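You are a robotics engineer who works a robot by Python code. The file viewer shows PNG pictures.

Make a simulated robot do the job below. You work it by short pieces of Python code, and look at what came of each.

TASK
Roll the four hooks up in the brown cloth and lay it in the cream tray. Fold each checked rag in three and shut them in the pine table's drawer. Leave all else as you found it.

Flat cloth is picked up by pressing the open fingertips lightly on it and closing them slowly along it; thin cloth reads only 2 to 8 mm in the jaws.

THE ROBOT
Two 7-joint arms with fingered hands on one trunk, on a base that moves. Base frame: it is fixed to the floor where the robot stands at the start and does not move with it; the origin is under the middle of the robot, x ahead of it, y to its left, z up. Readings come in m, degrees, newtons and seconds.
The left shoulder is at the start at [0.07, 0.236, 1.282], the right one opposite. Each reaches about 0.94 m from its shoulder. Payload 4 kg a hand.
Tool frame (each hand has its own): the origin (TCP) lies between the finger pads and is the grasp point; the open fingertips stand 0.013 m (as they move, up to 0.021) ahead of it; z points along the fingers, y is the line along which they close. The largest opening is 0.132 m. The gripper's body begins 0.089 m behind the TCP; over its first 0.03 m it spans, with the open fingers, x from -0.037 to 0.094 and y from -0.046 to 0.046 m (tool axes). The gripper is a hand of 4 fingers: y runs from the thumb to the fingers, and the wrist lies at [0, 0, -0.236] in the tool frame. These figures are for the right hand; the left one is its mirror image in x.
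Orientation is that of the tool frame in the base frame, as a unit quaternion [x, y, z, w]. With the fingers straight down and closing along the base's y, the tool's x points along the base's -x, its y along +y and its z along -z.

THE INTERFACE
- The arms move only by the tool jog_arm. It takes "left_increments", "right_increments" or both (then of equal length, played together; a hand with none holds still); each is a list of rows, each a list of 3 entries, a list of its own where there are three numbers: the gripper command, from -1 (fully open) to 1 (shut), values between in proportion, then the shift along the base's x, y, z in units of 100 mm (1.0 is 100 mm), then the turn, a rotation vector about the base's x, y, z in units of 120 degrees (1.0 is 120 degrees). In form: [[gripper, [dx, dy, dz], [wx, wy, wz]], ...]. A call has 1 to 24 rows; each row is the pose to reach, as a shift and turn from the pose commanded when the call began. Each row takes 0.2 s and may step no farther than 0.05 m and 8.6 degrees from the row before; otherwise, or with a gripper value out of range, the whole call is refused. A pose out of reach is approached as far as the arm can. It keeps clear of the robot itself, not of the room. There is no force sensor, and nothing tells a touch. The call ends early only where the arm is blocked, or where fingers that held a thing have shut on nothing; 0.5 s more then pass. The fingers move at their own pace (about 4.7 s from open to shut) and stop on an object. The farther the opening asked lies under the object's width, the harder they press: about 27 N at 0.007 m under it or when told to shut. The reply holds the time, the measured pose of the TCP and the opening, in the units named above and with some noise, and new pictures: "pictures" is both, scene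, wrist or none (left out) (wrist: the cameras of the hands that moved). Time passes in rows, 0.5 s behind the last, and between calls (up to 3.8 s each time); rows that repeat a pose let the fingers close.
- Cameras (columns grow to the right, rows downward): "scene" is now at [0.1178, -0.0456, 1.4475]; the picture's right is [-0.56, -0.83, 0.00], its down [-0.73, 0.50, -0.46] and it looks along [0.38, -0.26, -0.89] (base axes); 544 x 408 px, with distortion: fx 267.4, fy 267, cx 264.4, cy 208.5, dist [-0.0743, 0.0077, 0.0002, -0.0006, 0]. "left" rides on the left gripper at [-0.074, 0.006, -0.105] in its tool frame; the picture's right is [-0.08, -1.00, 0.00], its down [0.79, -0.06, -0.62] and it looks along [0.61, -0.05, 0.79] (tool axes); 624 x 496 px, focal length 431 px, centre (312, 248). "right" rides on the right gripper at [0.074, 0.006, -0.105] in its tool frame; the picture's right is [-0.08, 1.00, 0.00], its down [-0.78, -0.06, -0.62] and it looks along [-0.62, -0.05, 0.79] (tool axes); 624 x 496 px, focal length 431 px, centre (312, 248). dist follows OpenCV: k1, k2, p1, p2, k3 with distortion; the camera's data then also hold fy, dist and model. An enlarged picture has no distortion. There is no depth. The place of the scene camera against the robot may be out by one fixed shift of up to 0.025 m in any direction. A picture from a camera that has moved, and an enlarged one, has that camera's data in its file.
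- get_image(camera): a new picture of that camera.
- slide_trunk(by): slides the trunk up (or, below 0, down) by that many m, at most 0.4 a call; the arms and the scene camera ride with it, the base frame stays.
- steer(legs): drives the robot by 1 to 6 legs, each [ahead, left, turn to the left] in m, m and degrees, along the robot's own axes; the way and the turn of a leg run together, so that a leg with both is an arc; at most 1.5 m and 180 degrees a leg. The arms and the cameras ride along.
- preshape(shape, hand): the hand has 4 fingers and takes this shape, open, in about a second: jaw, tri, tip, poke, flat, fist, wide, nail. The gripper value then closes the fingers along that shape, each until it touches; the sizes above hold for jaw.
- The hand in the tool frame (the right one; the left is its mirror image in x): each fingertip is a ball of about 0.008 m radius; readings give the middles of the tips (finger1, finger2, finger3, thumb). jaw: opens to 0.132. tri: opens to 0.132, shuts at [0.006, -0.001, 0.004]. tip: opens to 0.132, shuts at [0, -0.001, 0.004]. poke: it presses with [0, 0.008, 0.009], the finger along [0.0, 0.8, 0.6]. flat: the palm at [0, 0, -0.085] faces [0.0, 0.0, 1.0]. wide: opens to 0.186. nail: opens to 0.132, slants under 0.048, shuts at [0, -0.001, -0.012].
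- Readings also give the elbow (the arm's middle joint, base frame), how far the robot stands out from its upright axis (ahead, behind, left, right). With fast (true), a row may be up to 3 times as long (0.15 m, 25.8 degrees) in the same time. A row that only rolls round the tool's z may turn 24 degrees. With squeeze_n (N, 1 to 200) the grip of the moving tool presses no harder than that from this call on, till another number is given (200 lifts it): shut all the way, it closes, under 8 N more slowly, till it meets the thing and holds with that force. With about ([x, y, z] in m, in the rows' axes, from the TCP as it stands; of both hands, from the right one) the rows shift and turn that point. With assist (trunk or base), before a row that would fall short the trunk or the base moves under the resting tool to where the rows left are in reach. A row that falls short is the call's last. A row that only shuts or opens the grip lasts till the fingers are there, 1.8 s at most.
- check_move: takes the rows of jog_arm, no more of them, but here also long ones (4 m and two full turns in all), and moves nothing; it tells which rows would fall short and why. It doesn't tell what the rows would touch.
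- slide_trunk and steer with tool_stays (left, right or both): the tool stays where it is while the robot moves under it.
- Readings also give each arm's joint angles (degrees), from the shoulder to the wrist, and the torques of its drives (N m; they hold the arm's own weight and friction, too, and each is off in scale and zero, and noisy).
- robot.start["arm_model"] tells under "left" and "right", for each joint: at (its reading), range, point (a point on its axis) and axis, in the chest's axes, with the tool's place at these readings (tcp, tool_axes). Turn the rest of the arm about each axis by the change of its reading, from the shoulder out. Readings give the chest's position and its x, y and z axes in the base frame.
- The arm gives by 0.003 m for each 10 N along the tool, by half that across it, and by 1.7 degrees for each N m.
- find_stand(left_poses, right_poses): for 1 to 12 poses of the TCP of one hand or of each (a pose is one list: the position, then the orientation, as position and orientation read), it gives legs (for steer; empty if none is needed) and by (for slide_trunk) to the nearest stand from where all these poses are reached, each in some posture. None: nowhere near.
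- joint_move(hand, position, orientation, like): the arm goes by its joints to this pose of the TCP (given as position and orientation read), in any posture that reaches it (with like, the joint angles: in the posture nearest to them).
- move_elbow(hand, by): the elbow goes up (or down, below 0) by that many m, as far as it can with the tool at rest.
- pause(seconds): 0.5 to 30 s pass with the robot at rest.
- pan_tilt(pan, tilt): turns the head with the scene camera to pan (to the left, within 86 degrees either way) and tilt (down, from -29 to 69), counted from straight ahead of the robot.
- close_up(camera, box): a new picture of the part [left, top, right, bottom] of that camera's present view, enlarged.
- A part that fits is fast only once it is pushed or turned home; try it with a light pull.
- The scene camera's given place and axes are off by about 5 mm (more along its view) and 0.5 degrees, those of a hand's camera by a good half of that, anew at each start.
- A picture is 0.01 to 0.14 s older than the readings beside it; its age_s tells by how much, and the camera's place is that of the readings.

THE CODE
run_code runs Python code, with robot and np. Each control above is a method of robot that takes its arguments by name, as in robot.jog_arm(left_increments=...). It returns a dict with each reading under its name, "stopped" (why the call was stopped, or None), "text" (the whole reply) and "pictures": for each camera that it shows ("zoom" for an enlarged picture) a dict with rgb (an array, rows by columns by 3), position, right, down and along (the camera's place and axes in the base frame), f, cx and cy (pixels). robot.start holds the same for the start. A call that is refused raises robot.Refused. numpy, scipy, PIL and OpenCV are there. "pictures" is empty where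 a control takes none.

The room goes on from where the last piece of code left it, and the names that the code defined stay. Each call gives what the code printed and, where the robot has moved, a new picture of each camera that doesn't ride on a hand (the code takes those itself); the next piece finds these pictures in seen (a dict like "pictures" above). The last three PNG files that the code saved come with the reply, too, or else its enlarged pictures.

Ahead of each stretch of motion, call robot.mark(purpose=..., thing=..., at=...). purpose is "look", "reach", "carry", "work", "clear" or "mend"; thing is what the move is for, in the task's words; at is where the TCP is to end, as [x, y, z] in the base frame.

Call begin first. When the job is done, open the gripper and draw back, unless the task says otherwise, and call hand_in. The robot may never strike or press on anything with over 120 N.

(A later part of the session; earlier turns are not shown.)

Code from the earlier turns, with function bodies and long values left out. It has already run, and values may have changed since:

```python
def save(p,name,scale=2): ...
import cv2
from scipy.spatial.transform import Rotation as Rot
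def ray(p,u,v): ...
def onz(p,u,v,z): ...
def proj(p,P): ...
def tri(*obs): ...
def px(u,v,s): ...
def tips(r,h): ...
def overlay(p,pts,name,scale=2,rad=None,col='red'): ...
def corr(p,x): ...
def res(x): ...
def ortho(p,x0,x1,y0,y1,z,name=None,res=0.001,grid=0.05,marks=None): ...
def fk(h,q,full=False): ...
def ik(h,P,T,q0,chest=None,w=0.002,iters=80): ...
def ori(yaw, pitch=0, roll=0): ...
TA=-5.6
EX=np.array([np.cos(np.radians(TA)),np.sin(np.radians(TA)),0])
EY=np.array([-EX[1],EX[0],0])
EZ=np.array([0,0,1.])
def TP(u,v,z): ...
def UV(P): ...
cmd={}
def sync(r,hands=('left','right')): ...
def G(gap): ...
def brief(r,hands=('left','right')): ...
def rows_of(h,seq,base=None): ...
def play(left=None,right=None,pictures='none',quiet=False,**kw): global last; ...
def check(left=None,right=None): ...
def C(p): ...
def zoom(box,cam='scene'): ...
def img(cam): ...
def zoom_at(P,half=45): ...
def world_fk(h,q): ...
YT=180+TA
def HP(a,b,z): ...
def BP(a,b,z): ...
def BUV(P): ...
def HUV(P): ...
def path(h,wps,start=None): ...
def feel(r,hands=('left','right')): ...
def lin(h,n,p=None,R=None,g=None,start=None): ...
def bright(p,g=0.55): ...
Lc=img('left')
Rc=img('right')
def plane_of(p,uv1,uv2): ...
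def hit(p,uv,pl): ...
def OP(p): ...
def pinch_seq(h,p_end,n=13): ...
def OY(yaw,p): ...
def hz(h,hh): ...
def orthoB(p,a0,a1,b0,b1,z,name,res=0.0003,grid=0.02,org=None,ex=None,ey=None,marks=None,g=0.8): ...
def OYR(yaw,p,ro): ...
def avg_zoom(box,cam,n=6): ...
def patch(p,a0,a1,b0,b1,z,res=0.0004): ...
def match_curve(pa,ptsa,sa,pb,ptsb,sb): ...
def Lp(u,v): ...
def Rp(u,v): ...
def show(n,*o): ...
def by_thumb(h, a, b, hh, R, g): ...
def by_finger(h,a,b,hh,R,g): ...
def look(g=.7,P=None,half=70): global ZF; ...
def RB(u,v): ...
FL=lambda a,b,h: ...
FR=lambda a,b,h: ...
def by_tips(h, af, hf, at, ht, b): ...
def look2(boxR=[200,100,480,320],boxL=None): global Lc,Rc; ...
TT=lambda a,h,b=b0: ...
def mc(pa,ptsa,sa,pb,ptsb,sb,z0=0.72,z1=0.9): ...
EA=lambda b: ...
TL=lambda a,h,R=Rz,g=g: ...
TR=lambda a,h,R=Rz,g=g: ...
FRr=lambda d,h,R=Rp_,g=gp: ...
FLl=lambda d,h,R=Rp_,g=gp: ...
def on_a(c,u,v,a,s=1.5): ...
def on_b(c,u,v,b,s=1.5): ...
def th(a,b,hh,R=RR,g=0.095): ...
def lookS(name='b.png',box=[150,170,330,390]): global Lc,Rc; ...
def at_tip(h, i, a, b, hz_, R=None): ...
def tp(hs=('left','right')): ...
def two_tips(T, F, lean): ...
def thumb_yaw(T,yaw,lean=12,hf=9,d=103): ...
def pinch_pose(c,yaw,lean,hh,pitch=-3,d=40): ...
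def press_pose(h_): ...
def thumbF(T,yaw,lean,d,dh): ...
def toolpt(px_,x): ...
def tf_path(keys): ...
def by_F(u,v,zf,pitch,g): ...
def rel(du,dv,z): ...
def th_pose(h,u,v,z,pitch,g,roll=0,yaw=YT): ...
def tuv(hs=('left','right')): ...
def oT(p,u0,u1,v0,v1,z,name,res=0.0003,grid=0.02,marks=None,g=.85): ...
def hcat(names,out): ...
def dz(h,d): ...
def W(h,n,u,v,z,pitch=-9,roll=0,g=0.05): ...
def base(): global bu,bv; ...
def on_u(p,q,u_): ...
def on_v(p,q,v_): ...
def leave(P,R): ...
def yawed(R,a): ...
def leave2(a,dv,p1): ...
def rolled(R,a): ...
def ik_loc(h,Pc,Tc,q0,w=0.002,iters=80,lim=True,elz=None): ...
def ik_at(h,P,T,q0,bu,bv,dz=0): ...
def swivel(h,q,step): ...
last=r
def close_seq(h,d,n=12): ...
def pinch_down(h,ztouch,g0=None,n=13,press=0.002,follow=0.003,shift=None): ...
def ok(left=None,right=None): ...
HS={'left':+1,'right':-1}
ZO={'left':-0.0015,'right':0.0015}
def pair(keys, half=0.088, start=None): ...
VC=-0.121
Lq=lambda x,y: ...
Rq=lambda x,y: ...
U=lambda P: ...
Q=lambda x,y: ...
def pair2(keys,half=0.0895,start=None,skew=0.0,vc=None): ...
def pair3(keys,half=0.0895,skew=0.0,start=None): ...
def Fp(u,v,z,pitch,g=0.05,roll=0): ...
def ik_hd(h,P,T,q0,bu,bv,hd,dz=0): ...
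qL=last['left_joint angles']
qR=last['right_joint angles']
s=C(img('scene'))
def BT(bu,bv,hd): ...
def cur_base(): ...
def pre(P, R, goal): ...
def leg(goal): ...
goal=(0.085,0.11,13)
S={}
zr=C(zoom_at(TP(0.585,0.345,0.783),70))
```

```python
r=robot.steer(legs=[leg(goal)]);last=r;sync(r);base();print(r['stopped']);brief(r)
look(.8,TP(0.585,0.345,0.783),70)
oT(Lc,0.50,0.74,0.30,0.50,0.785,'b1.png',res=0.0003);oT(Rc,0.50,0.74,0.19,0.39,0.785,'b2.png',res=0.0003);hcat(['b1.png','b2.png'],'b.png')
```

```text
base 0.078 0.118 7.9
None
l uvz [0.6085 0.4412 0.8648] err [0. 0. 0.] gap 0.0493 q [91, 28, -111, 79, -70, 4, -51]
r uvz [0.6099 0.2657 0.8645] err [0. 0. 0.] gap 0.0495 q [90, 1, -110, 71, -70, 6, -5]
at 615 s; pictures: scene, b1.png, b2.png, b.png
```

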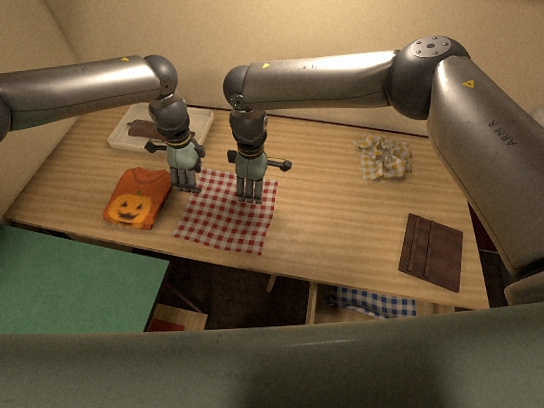

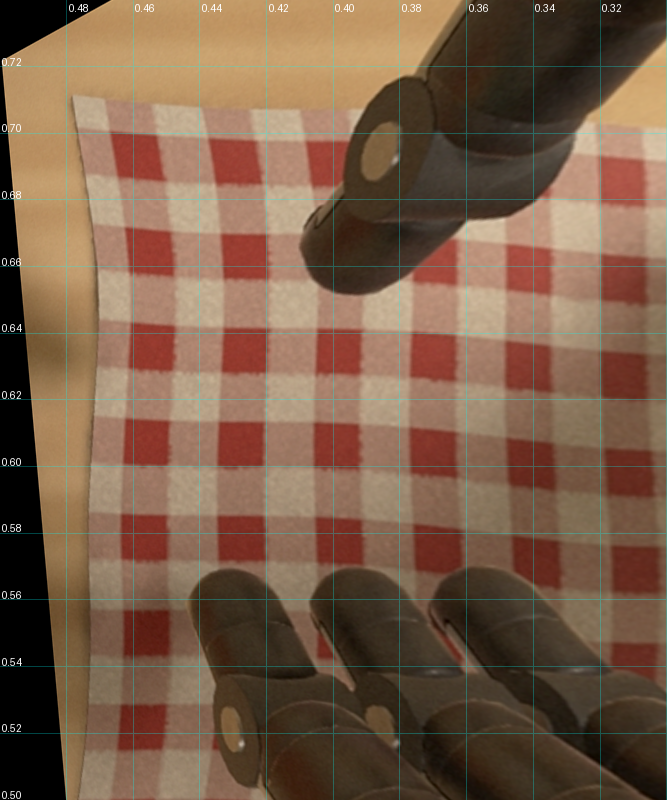

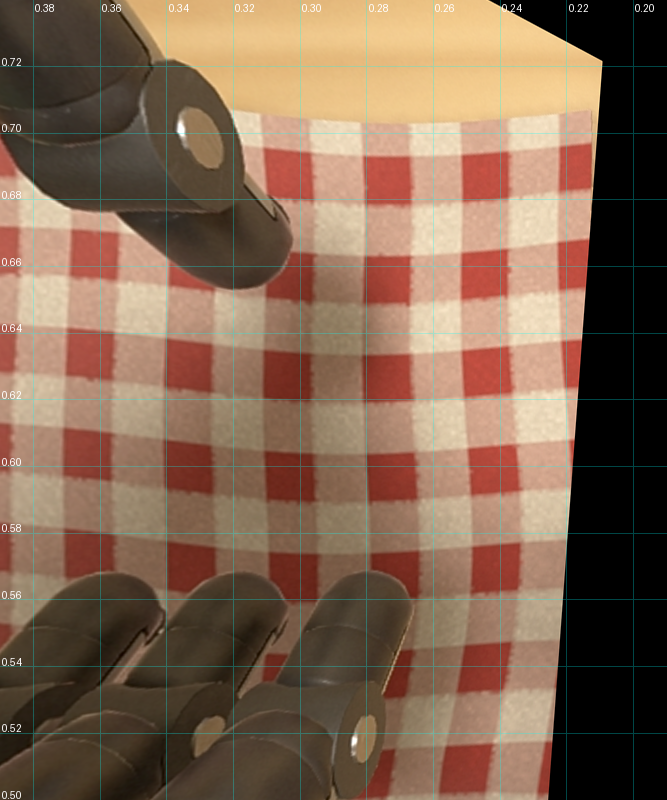

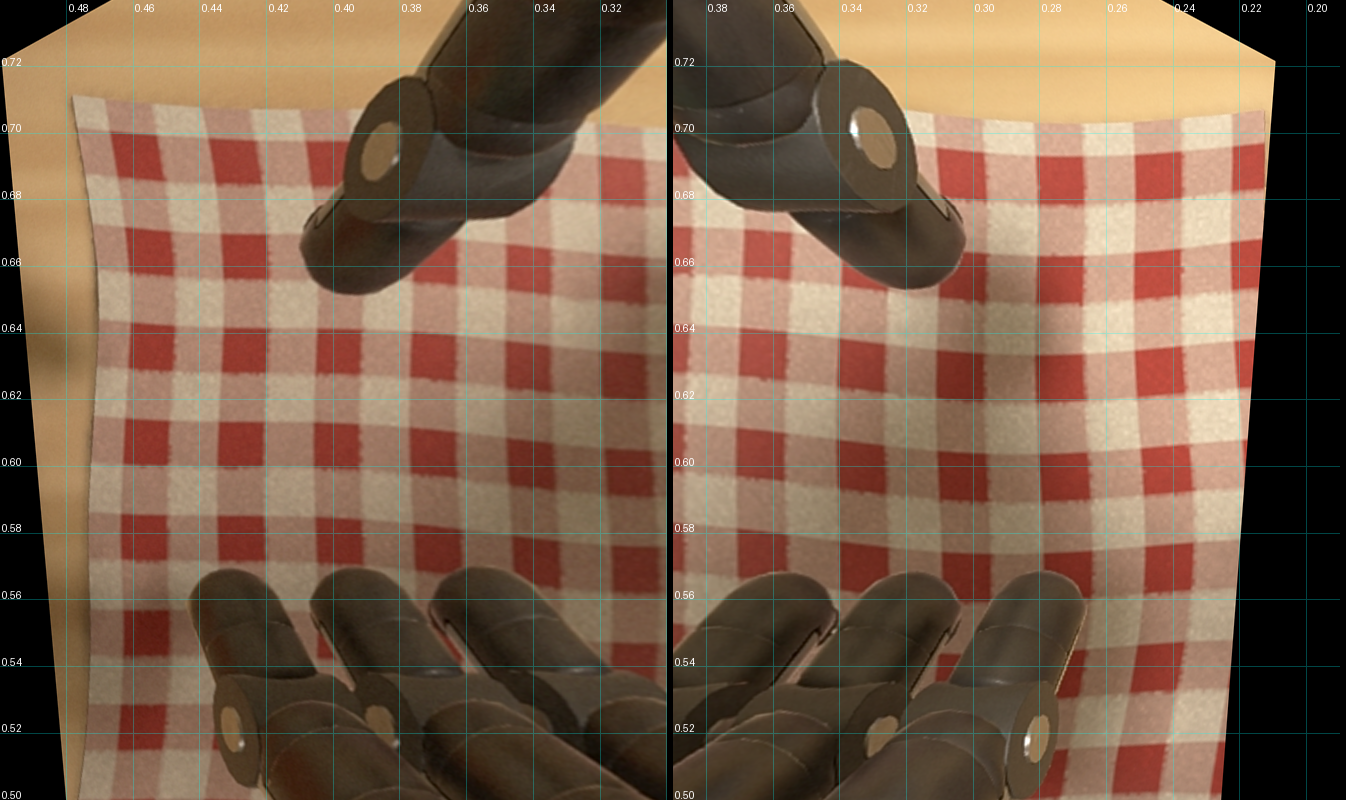

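```python
L0,R0c=Lc,Rc
PL=(0.627,0.428);PR=(0.617,0.254)
sl=path('left',[(5,TP(*PL,0.7985),ori(YT,-1.3),0.05)]);sr=path('right',[(5,TP(*PR,0.802),ori(YT,-1.3),0.05)])
if ok(sl+pinch_down('left',0.7916)[:0],sr):
    robot.mark(purpose='reach',thing='red checked rag',at=TP(*PL,0.79).tolist())
    r=play(sl,sr);feel(r);tuv()
    look(.8)
    # plane height from the two views of each hand camera
    def plane(a,b,u0,u1,v0,v1,zs):
        uu,vv=np.meshgrid(np.arange(u0,u1,0.0005),np.arange(v0,v1,0.0005));out=[]
        for z in zs:
            P=uu.reshape(-1,1)*EX+vv.reshape(-1,1)*EY+z*EZ;I=[]
            for p in(a,b):
                x=proj(p,P).astype(np.float32);im=p['rgb'].astype(np.float32);f=np.log(im[...,1]+5)
                I.append(cv2.remap(f,x[:,0].reshape(uu.shape),x[:,1].reshape(uu.shape),cv2.INTER_LINEAR).ravel())
            out.append(np.corrcoef(I[0],I[1])[0,1])
        i=int(np.argmax(out));return round(zs[i],4),round(out[i],3)
    zs=np.arange(0.770,0.795,0.0005)
    print('L',plane(L0,Lc,0.605,0.648,0.40,0.465,zs),plane(L0,Lc,0.61,0.645,0.35,0.42,zs))
    print('R',plane(R0c,Rc,0.595,0.638,0.22,0.28,zs),plane(R0c,Rc,0.60,0.64,0.26,0.33,zs))
```

```text
NOTE ["left joints allow a turn about the tool's z of: [130.0, -240.0]", "right joints allow a turn about the tool's z of: [190.0, -180.0]"]
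l uvz [0.6274 0.4274 0.798 ] err [ 0.3 -0.7 -0.5] gap 0.0493 q [84, 20, -113, 66, -65, 5, -56]
r uvz [0.6169 0.2534 0.8016] err [-0.1 -0.6 -0.4] gap 0.0495 q [84, 0, -114, 64, -66, 5, -10]
l tq [21.81, 1.07, 6.9, -0.68, -0.18, -0.24, -0.14] tips [[33.3, 5.3], [32.9, 5.3], [33.2, 5.3], [-35.0, 3.0]]
r tq [25.18, 0.02, 7.71, -0.88, -0.1, -0.04, 0.02] tips [[32.8, 5.2], [33.5, 4.9], [33.3, 5.1], [-33.3, 2.6]]
left [[594.0, 449.6, 10.3], [594.4, 427.0, 10.3], [594.1, 404.2, 10.3], [662.3, 427.8, 11.4]]
right [[583.9, 231.2, 14.1], [583.3, 253.8, 14.4], [583.6, 277.3, 14.1], [650.2, 253.3, 15.3]]
L (np.float64(0.77), np.float64(0.865)) (np.float64(0.7715), np.float64(0.985))
R (np.float64(0.784), np.float64(0.87)) (np.float64(0.784), np.float64(0.713))
at 617 s; pictures: scene, a.png
```

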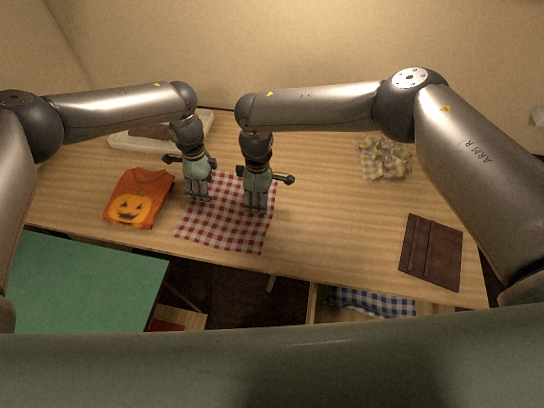

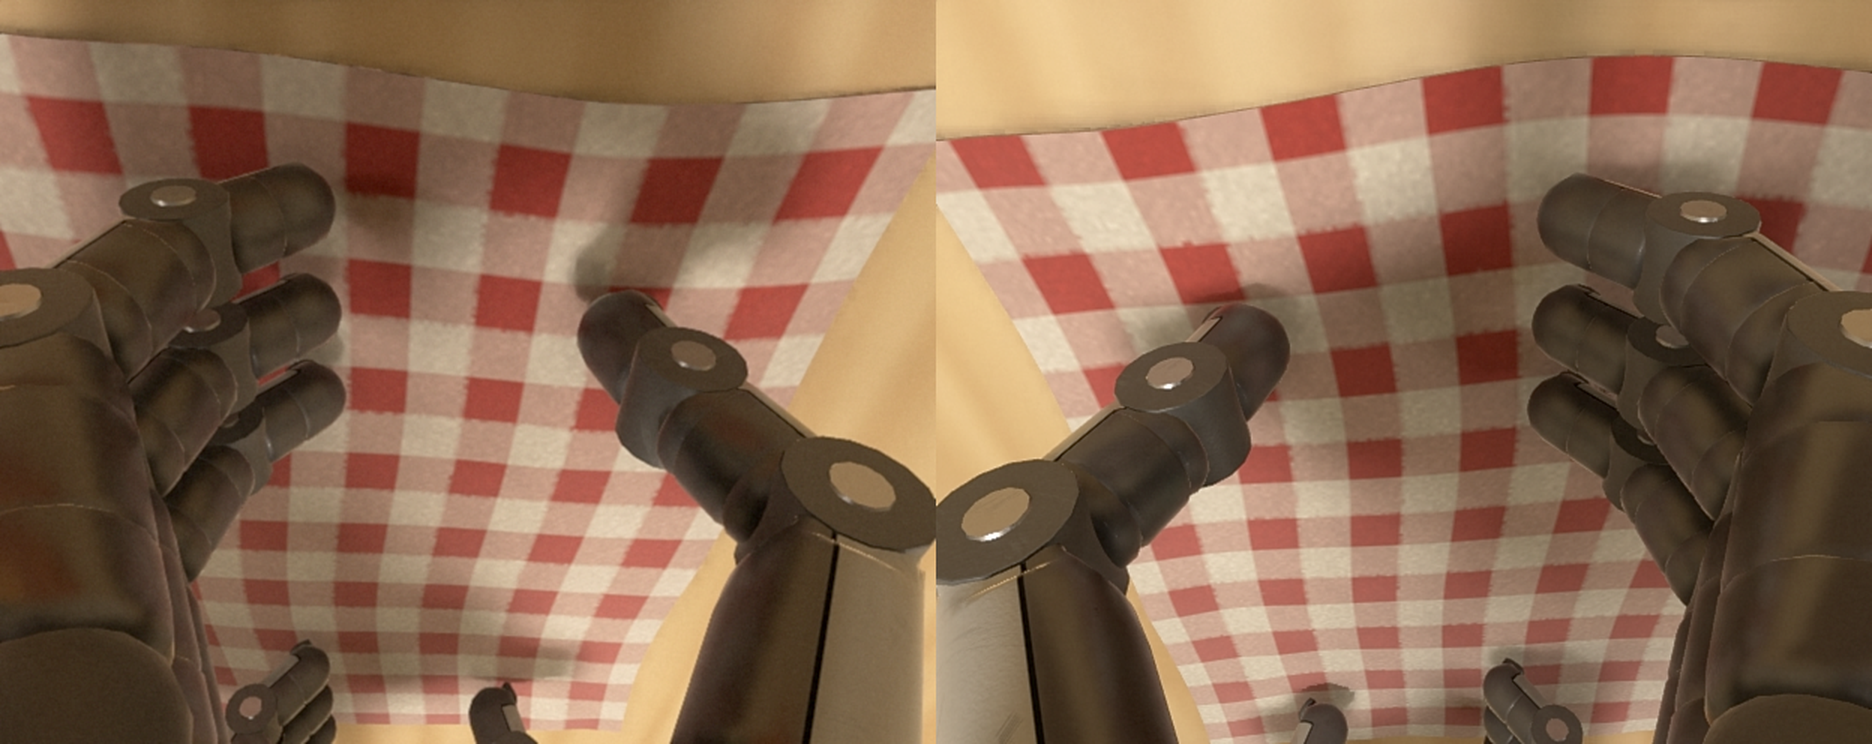

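```python
def pitch_at(p,u0,u1,v0,v1,z,axis):
    uu,vv=np.meshgrid(np.arange(u0,u1,0.0002),np.arange(v0,v1,0.0002),indexing='ij')
    P=uu.reshape(-1,1)*EX+vv.reshape(-1,1)*EY+z*EZ;x=proj(p,P).astype(np.float32);im=p['rgb'].astype(np.float32);f=np.log(im[...,1]+5)-np.log(im[...,0]+5)
    I=cv2.remap(f,x[:,0].reshape(uu.shape),x[:,1].reshape(uu.shape),cv2.INTER_LINEAR)
    s=I.mean(1-axis);s=s-(np.percentile(s,15)+np.percentile(s,85))/2
    k=np.where(np.sign(s[1:])!=np.sign(s[:-1]))[0];c=((u0 if axis==0 else v0)+0.0002*(k+s[k]/(s[k]-s[k+1])))*1000
    return np.round(c,1).tolist()
print('L u',pitch_at(Lc,0.575,0.695,0.455,0.462,0.7786,0))
print('L u',pitch_at(Lc,0.60,0.655,0.40,0.41,0.7786,0))
print('L v',pitch_at(Lc,0.615,0.64,0.33,0.467,0.7786,1))
print('R u',pitch_at(Rc,0.585,0.68,0.218,0.222,0.782,0))
print('R u',pitch_at(Rc,0.592,0.64,0.27,0.28,0.782,0))
print('R v',pitch_at(Rc,0.605,0.63,0.217,0.36,0.782,1))
print(U(Lc['position']),U(Rc['position']))
```

```text
L u [585.9, 601.3, 615.4, 631.0, 644.7, 660.6, 674.2, 689.7]
L u [600.3, 614.4, 629.4, 643.3]
L v [330.5, 344.6, 360.0, 373.9, 389.5, 403.1, 418.3, 432.2, 447.1, 461.1]
R u [601.4, 608.6, 625.0, 639.4, 655.1, 670.0]
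R u [604.8, 620.9, 635.0]
R v [221.0, 237.3, 252.5, 268.1, 283.3, 299.1, 313.8, 330.4, 344.0]
[624.0, 502.0, 904.0] [613.0, 180.0, 908.0]
at 617 s; pictures: none, as the robot has not moved
```

```python
r=play(lin('left',2,TP(*PL,0.789)),lin('right',2,TP(*PR,0.7952)));feel(r);tuv()
look(.8)
```

```text
NOTE ["left joints allow a turn about the tool's z of: [130.0, -240.0]", "right joints allow a turn about the tool's z of: [200.0, -180.0]"]
l uvz [0.6282 0.4275 0.7917] err [ 1.1 -0.6  2.7] gap 0.0495 q [83, 20, -114, 65, -65, 5, -56]
r uvz [0.6175 0.2541 0.7964] err [0.5 0.  1.2] gap 0.0495 q [83, 0, -114, 63, -66, 5, -10]
l tq [19.04, 0.21, 5.65, -0.46, 0.08, -0.21, -0.13] tips [[33.3, 5.3], [32.9, 5.3], [33.2, 5.3], [-35.0, 3.0]]
r tq [22.86, -0.97, 6.39, -1.0, 0.14, 0.09, 0.01] tips [[32.8, 5.2], [33.5, 4.9], [33.3, 5.1], [-33.3, 2.6]]
left [[594.8, 449.8, 4.0], [595.2, 427.2, 4.1], [594.8, 404.4, 4.1], [663.1, 427.9, 5.0]]
right [[584.4, 231.8, 8.9], [583.9, 254.4, 9.2], [584.2, 277.9, 8.9], [650.7, 254.0, 10.1]]
at 617 s; pictures: scene, a.png
```

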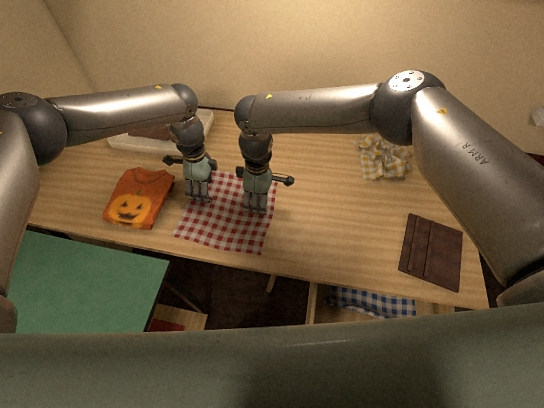

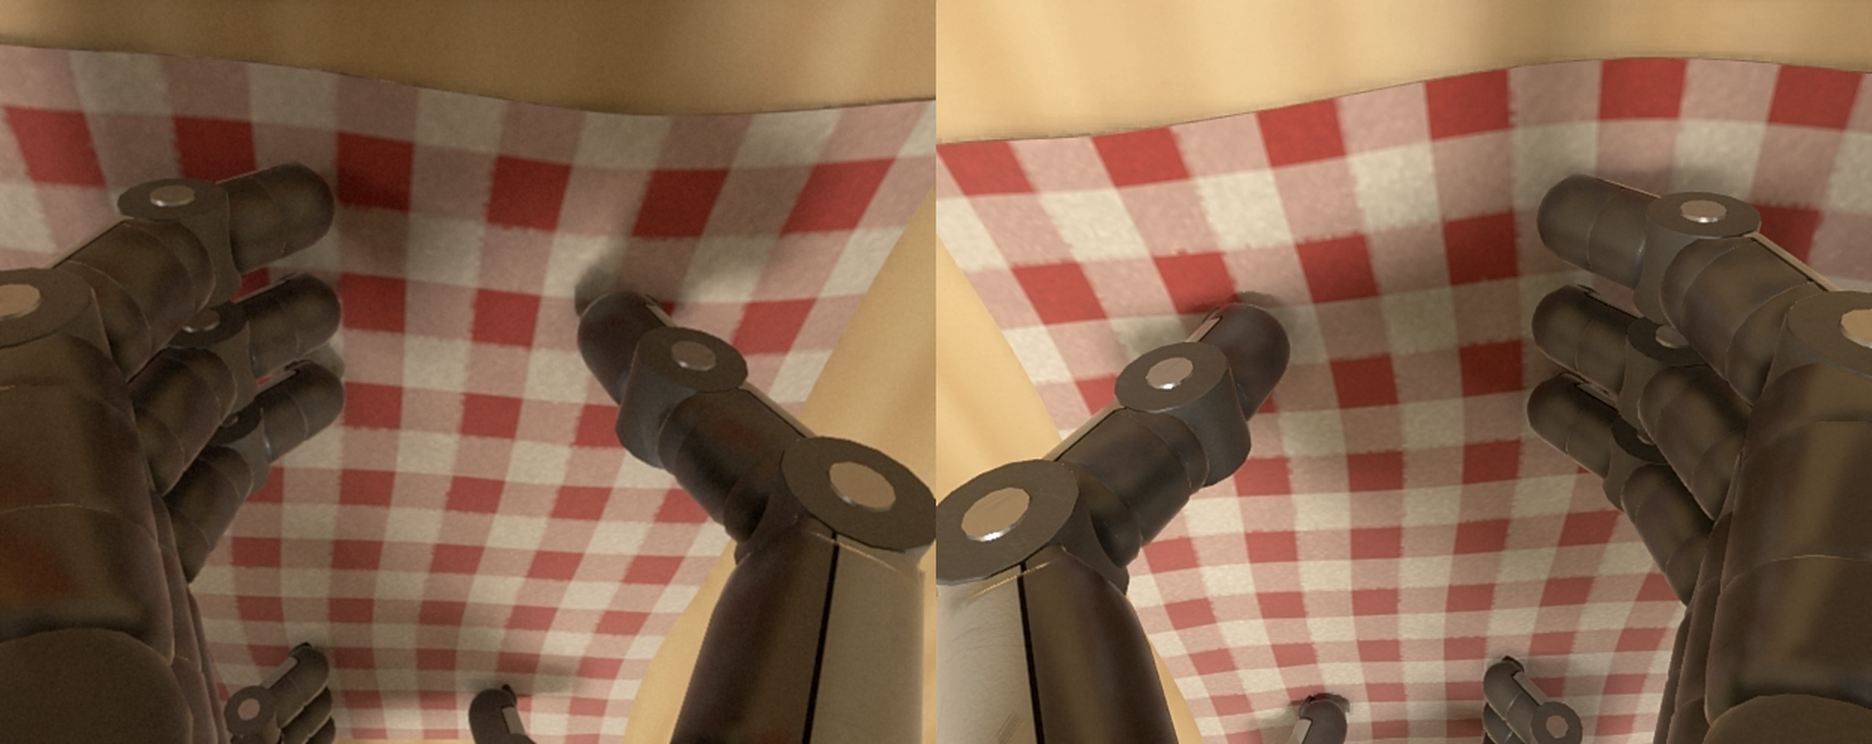

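```python
sl=pinch_down('left',0.7918)[1:];sr=pinch_down('right',0.7966)[1:]
if ok(sl,sr):
    robot.mark(purpose='work',thing='red checked rag',at=TP(*PL,0.787).tolist())
    r=play(sl,sr,squeeze_n=10);feel(r);tuv()
    look(.8)
```

```text
NOTE ["left joints allow a turn about the tool's z of: [130.0, -240.0]", "right joints allow a turn about the tool's z of: [200.0, -180.0]"]
l uvz [0.6273 0.4273 0.7903] err [ 0.2 -0.8  3.5] gap 0.0073 q [83, 16, -115, 57, -67, 10, -59]
r uvz [0.6167 0.2542 0.7944] err [-0.2  0.2  2.8] gap 0.0065 q [82, -2, -114, 58, -66, 10, -14]
l tq [19.44, 1.07, 5.23, -0.57, 0.13, -0.37, -0.1] tips [[8.0, 2.1], [10.8, 4.7], [8.3, 4.5], [-7.4, 1.5]]
r tq [21.85, 0.24, 5.06, -0.92, -0.07, -0.28, 0.04] tips [[7.2, 4.8], [9.1, 4.0], [7.2, 4.2], [-6.5, 1.7]]
left [[619.3, 450.0, 5.8], [616.1, 427.0, 3.5], [618.5, 403.5, 3.6], [634.6, 427.5, 5.2]]
right [[609.1, 231.7, 7.1], [607.3, 254.5, 8.2], [609.3, 277.4, 7.9], [623.1, 254.0, 9.2]]
at 621 s; pictures: scene, a.png
```

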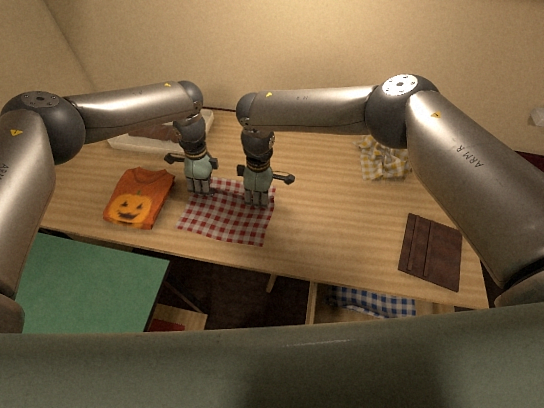

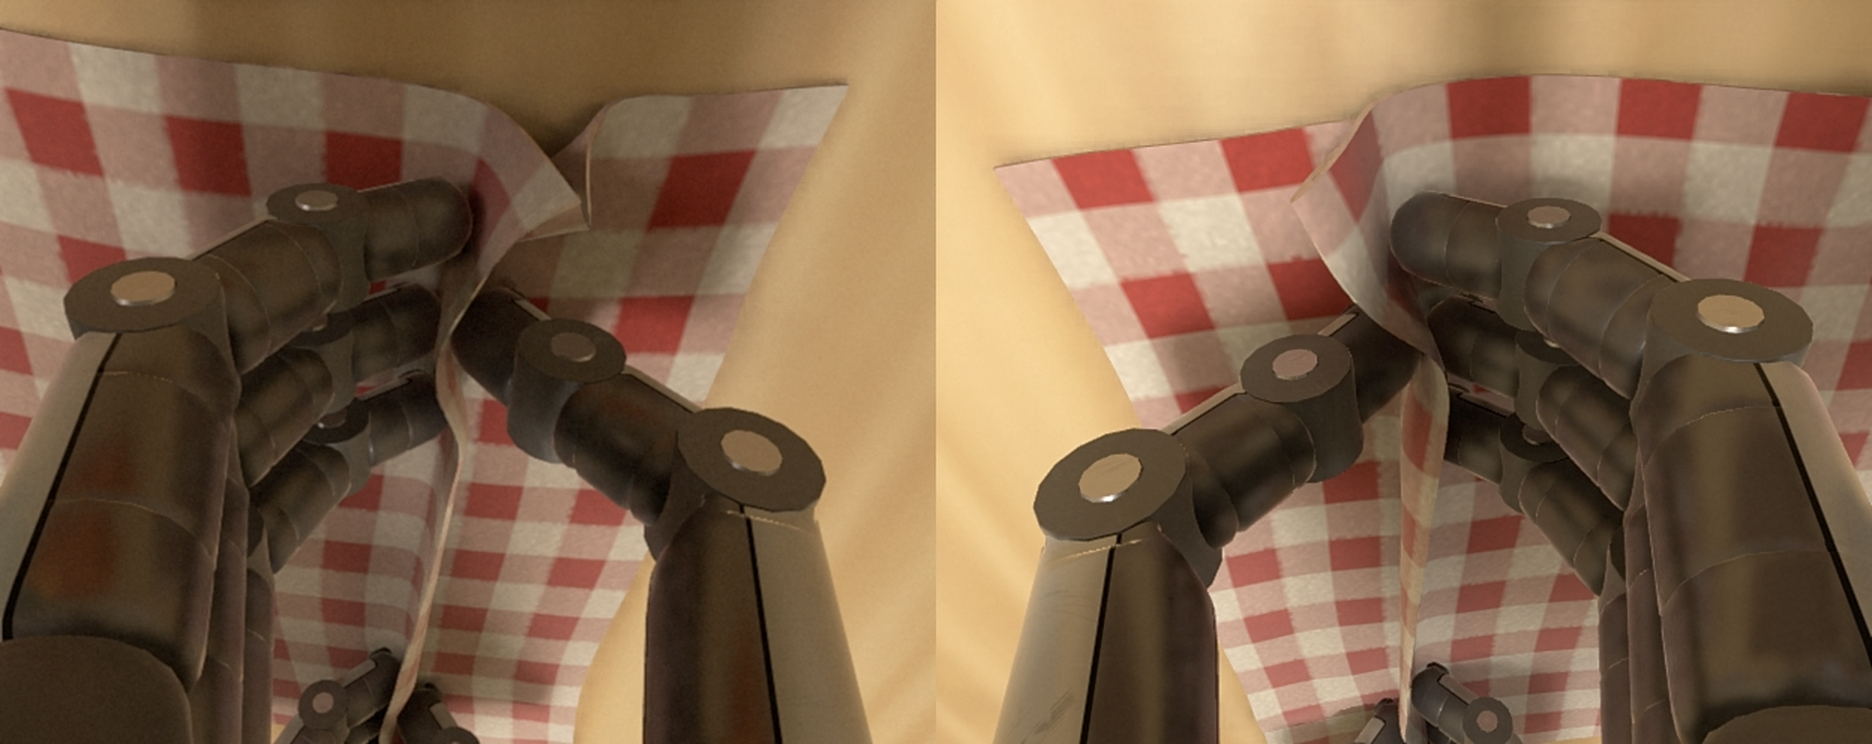

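```python
goalD=(-0.13,-0.06,0)
S={}
for h,Pp in(('left',PL),('right',PR)):
    P,R=pre(TP(0.31,VC+HS[h]*0.088,0.968+ZO[h]),ori(YT,6,HS[h]*2),goalD);print(h,U(P))
    S[h]=path(h,[(3,TP(Pp[0]-0.004,Pp[1]+HS[h]*0.0003,0.825+ZO[h]),ori(YT,-2),0),(4,TP(0.595+HS[h]*0.003,Pp[1]+HS[h]*0.0008,0.905+ZO[h]),ori(YT,2,HS[h]*1),0),(3,TP(0.565-HS[h]*0.002,Pp[1]-0.02+HS[h]*0.001,0.958+ZO[h]),ori(YT+3,5,HS[h]*2),0),(7,P,R,0)])
print(np.round([np.linalg.norm(a[0]-b[0]) for a,b in zip(S['left'],S['right'])],4))
if ok(S['left'],S['right']):
    robot.mark(purpose='carry',thing='red checked rag',at=S['left'][-1][0].tolist())
    r=play(S['left'],S['right'],squeeze_n=10)
    look(.8,TP(0.5,0.15,0.88),110)
```

```text
left [499.0, 247.0, 966.0]
right [540.0, 76.0, 969.0]
[0.1745 0.1747 0.1749 0.1752 0.1756 0.1758 0.1757 0.1757 0.1758 0.1761
 0.1761 0.176  0.1757 0.1756 0.1756 0.1758 0.176 ]
NOTE ["left joints allow a turn about the tool's z of: [190.0, -160.0]", "right joints allow a turn about the tool's z of: [170.0, -180.0]"]
l uvz [0.5    0.2438 0.9676] err [ 0.4 -3.2  1.1] gap 0.0045 q [110, 12, -112, 116, -69, 4, 11]
r uvz [0.5393 0.0736 0.9693] err [-1.3 -2.1 -0.2] gap 0.0045 q [113, 32, -117, 126, -69, 1, 1]
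at 626 s; pictures: scene, a.png, c.png
```

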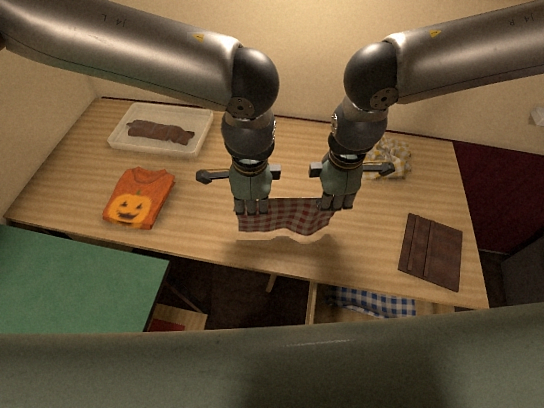

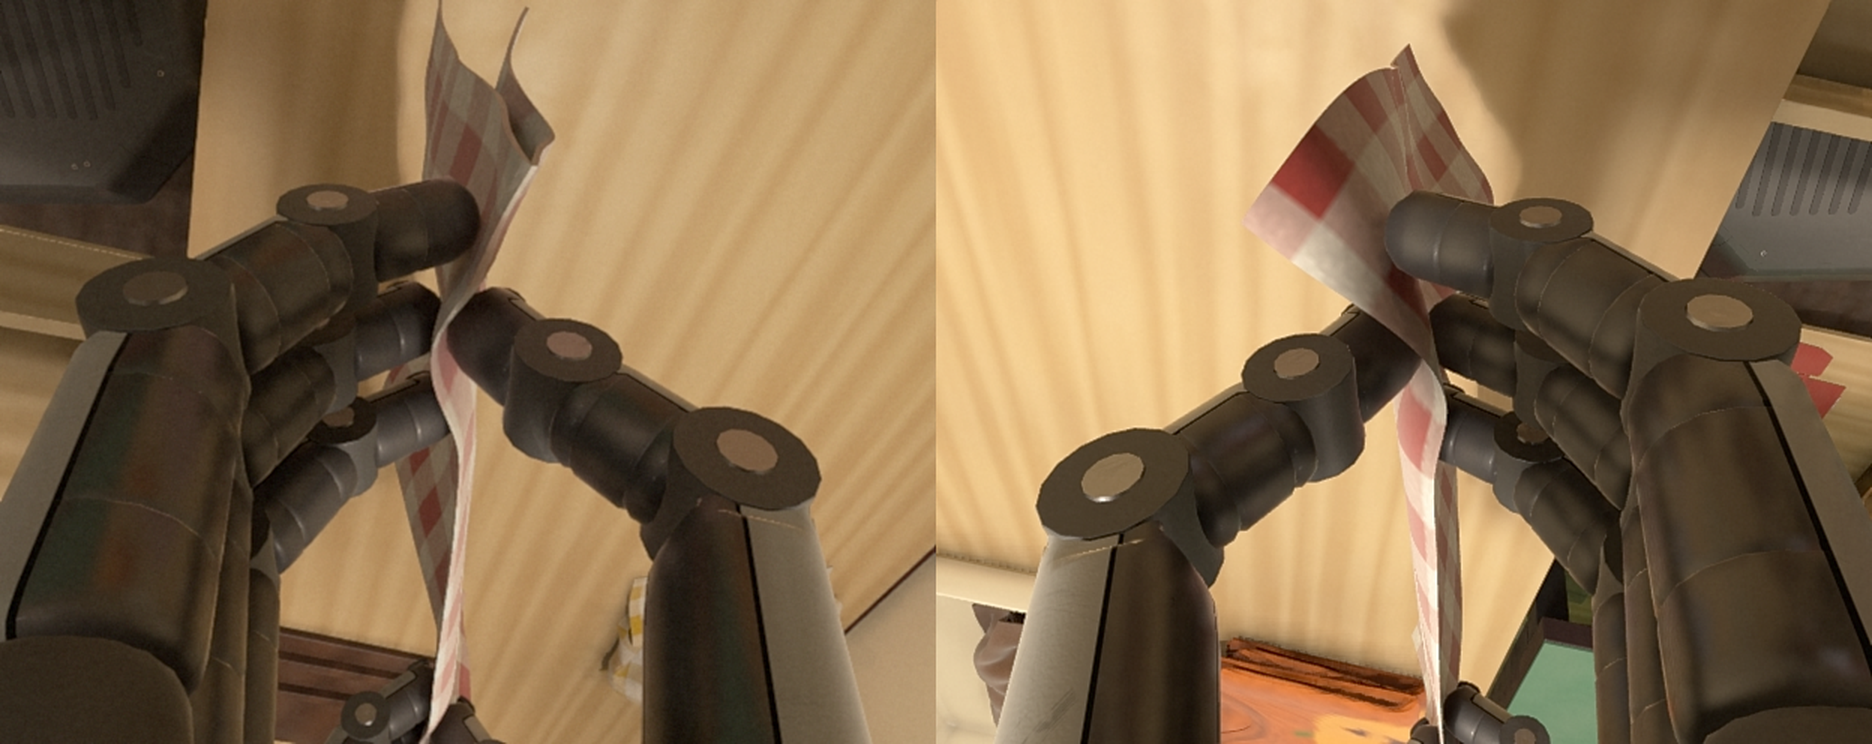

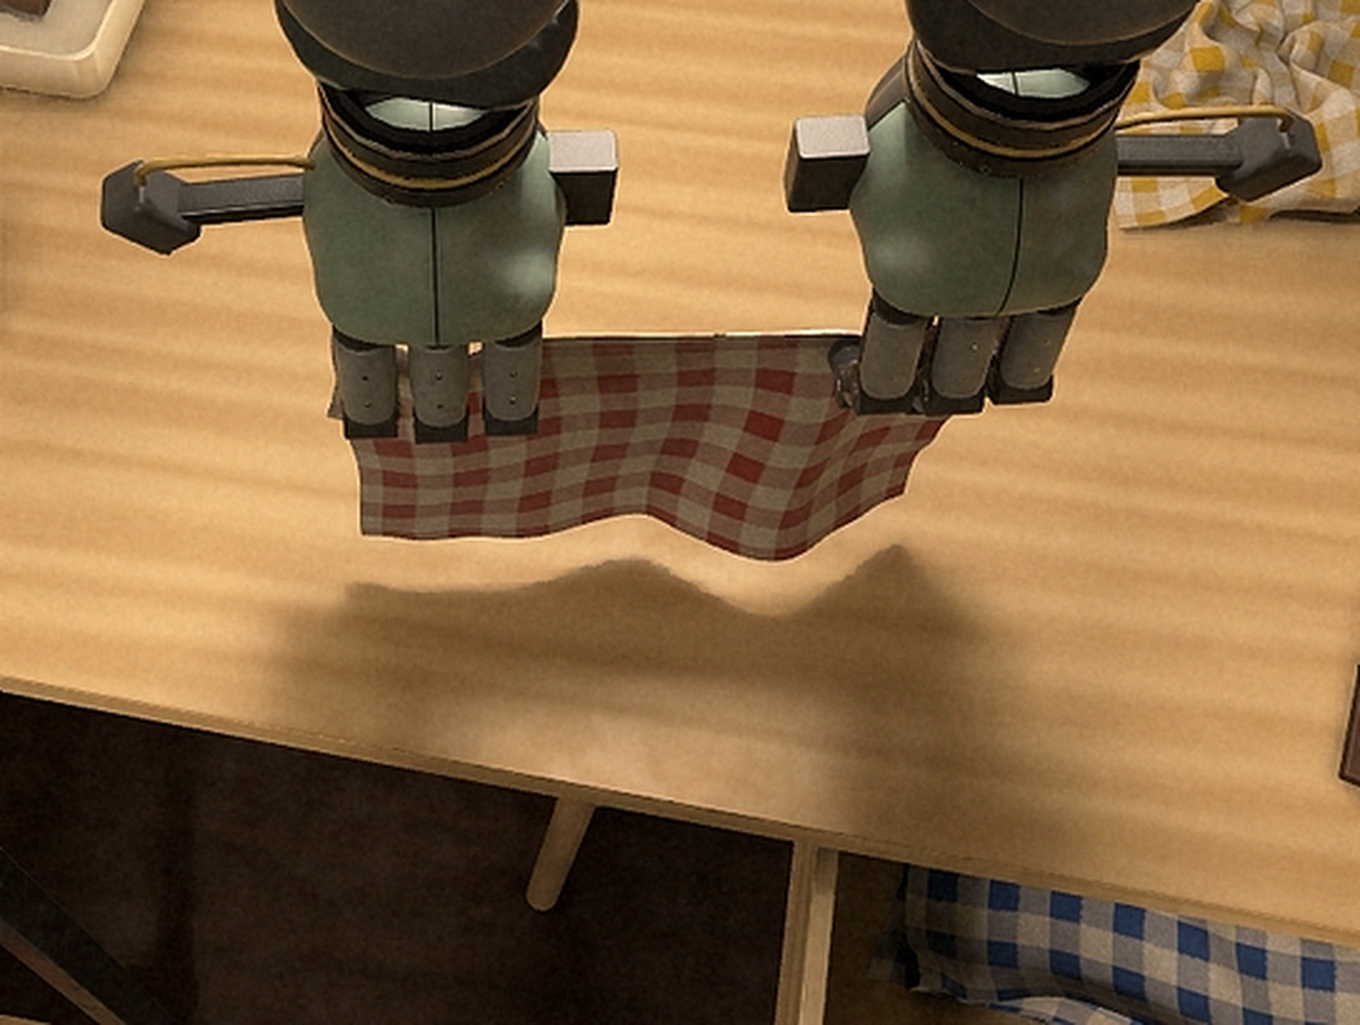

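```python
robot.mark(purpose='carry',thing='red checked rag',at=TP(0.31,VC+0.088,0.966).tolist())
r=robot.steer(legs=[leg(goalD)]);last=r;sync(r);base();print(r['stopped']);brief(r)
look(.8,TP(0.31,VC,0.78),110)
```

```text
base -0.128 -0.064 -5.9
None
l uvz [ 0.3162 -0.0393  0.9679] err [0. 0. 0.] gap 0.0045 q [110, 12, -112, 116, -69, 4, 11]
r uvz [ 0.3141 -0.2138  0.9693] err [0. 0. 0.] gap 0.0045 q [113, 32, -117, 126, -69, 1, 1]
at 631 s; pictures: scene, a.png, c.png
```

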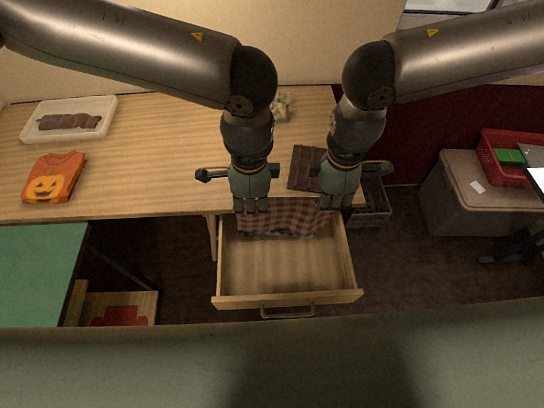

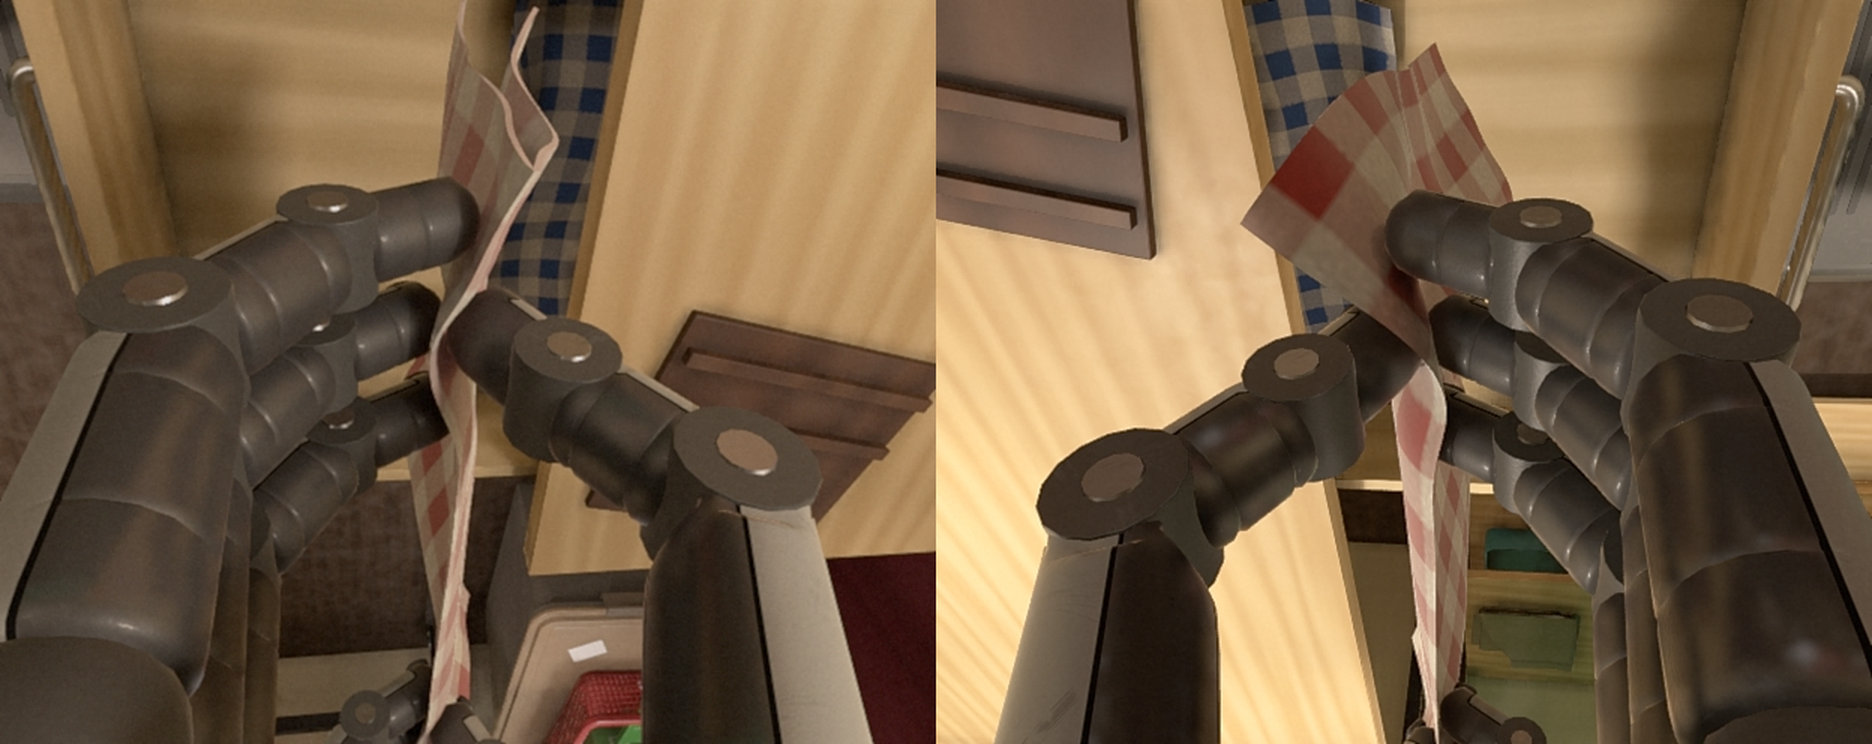

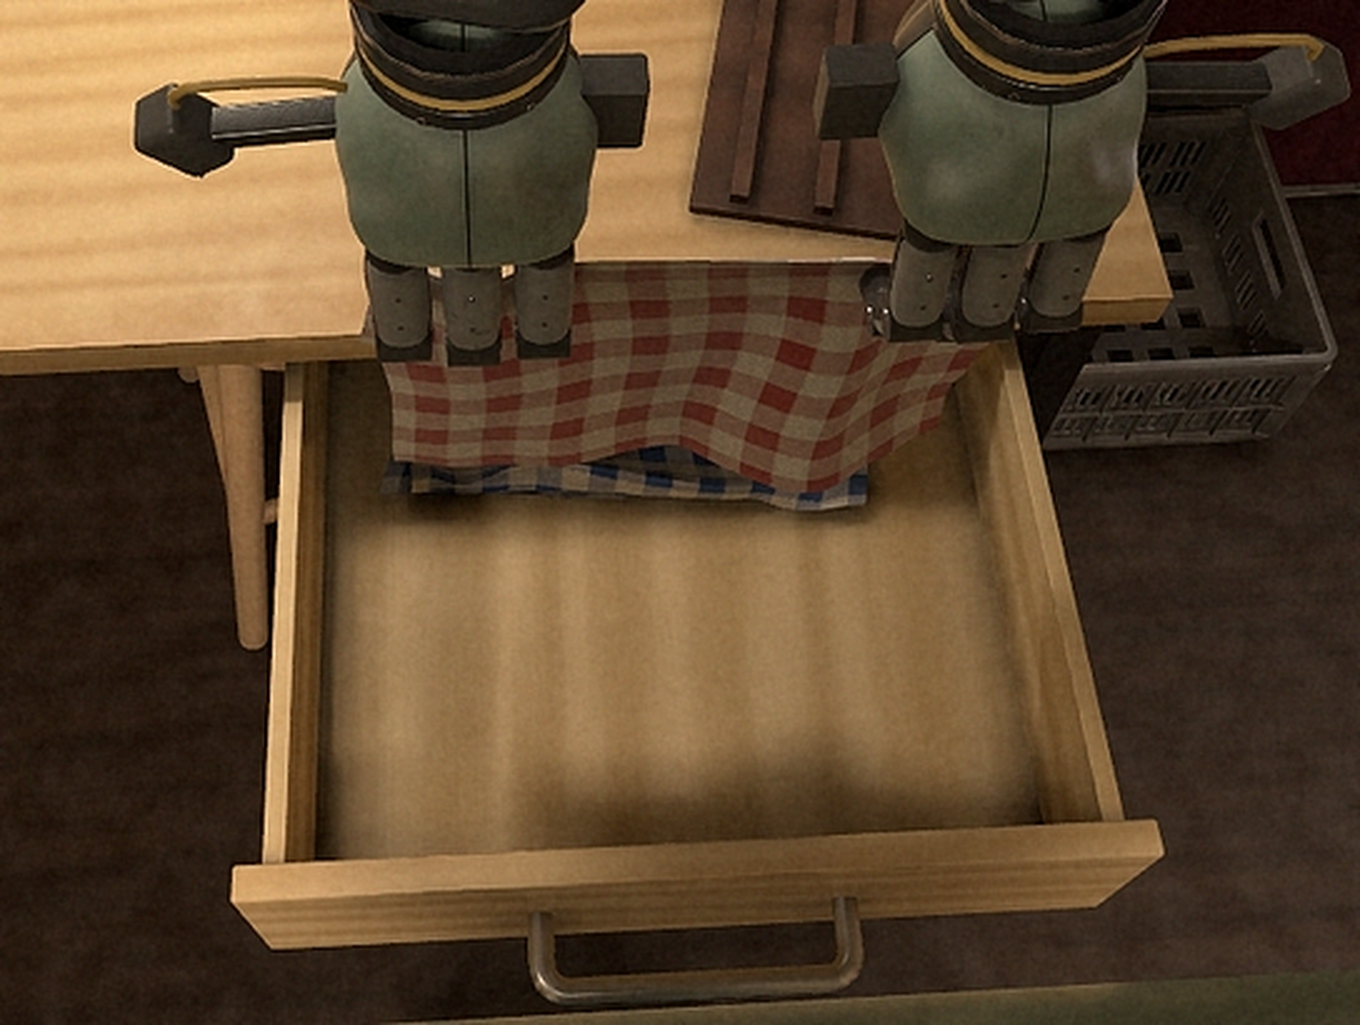

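```python
S=pair([(5,0.25,VC-0.003,0.90,9,3),(4,0.203,VC-0.003,0.834,12,3),(3,0.227,VC-0.003,0.809,13,3),(3,0.268,VC-0.003,0.786,15,3),(3,0.308,VC-0.003,0.761,17,3)],half=0.0885)
if ok(S['left'],S['right']):
    robot.mark(purpose='work',thing='red checked rag',at=S['left'][-1][0].tolist())
    r=play(S['left'],S['right'],squeeze_n=10)
    look(.7,TP(0.29,VC,0.69),80)
```

```text
NOTE ["left joints allow a turn about the tool's z of: [190.0, -180.0]", "right joints allow a turn about the tool's z of: [200.0, -170.0]"]
l uvz [ 0.3075 -0.0361  0.7602] err [-0.6 -0.5  0.7] gap 0.0043 q [86, 3, -129, 104, -59, -30, 10]
r uvz [ 0.3069 -0.2123  0.7624] err [-1.1  0.3 -0.1] gap 0.0045 q [82, 27, -125, 114, -57, -38, -8]
at 637 s; pictures: scene, a.png, c.png
```

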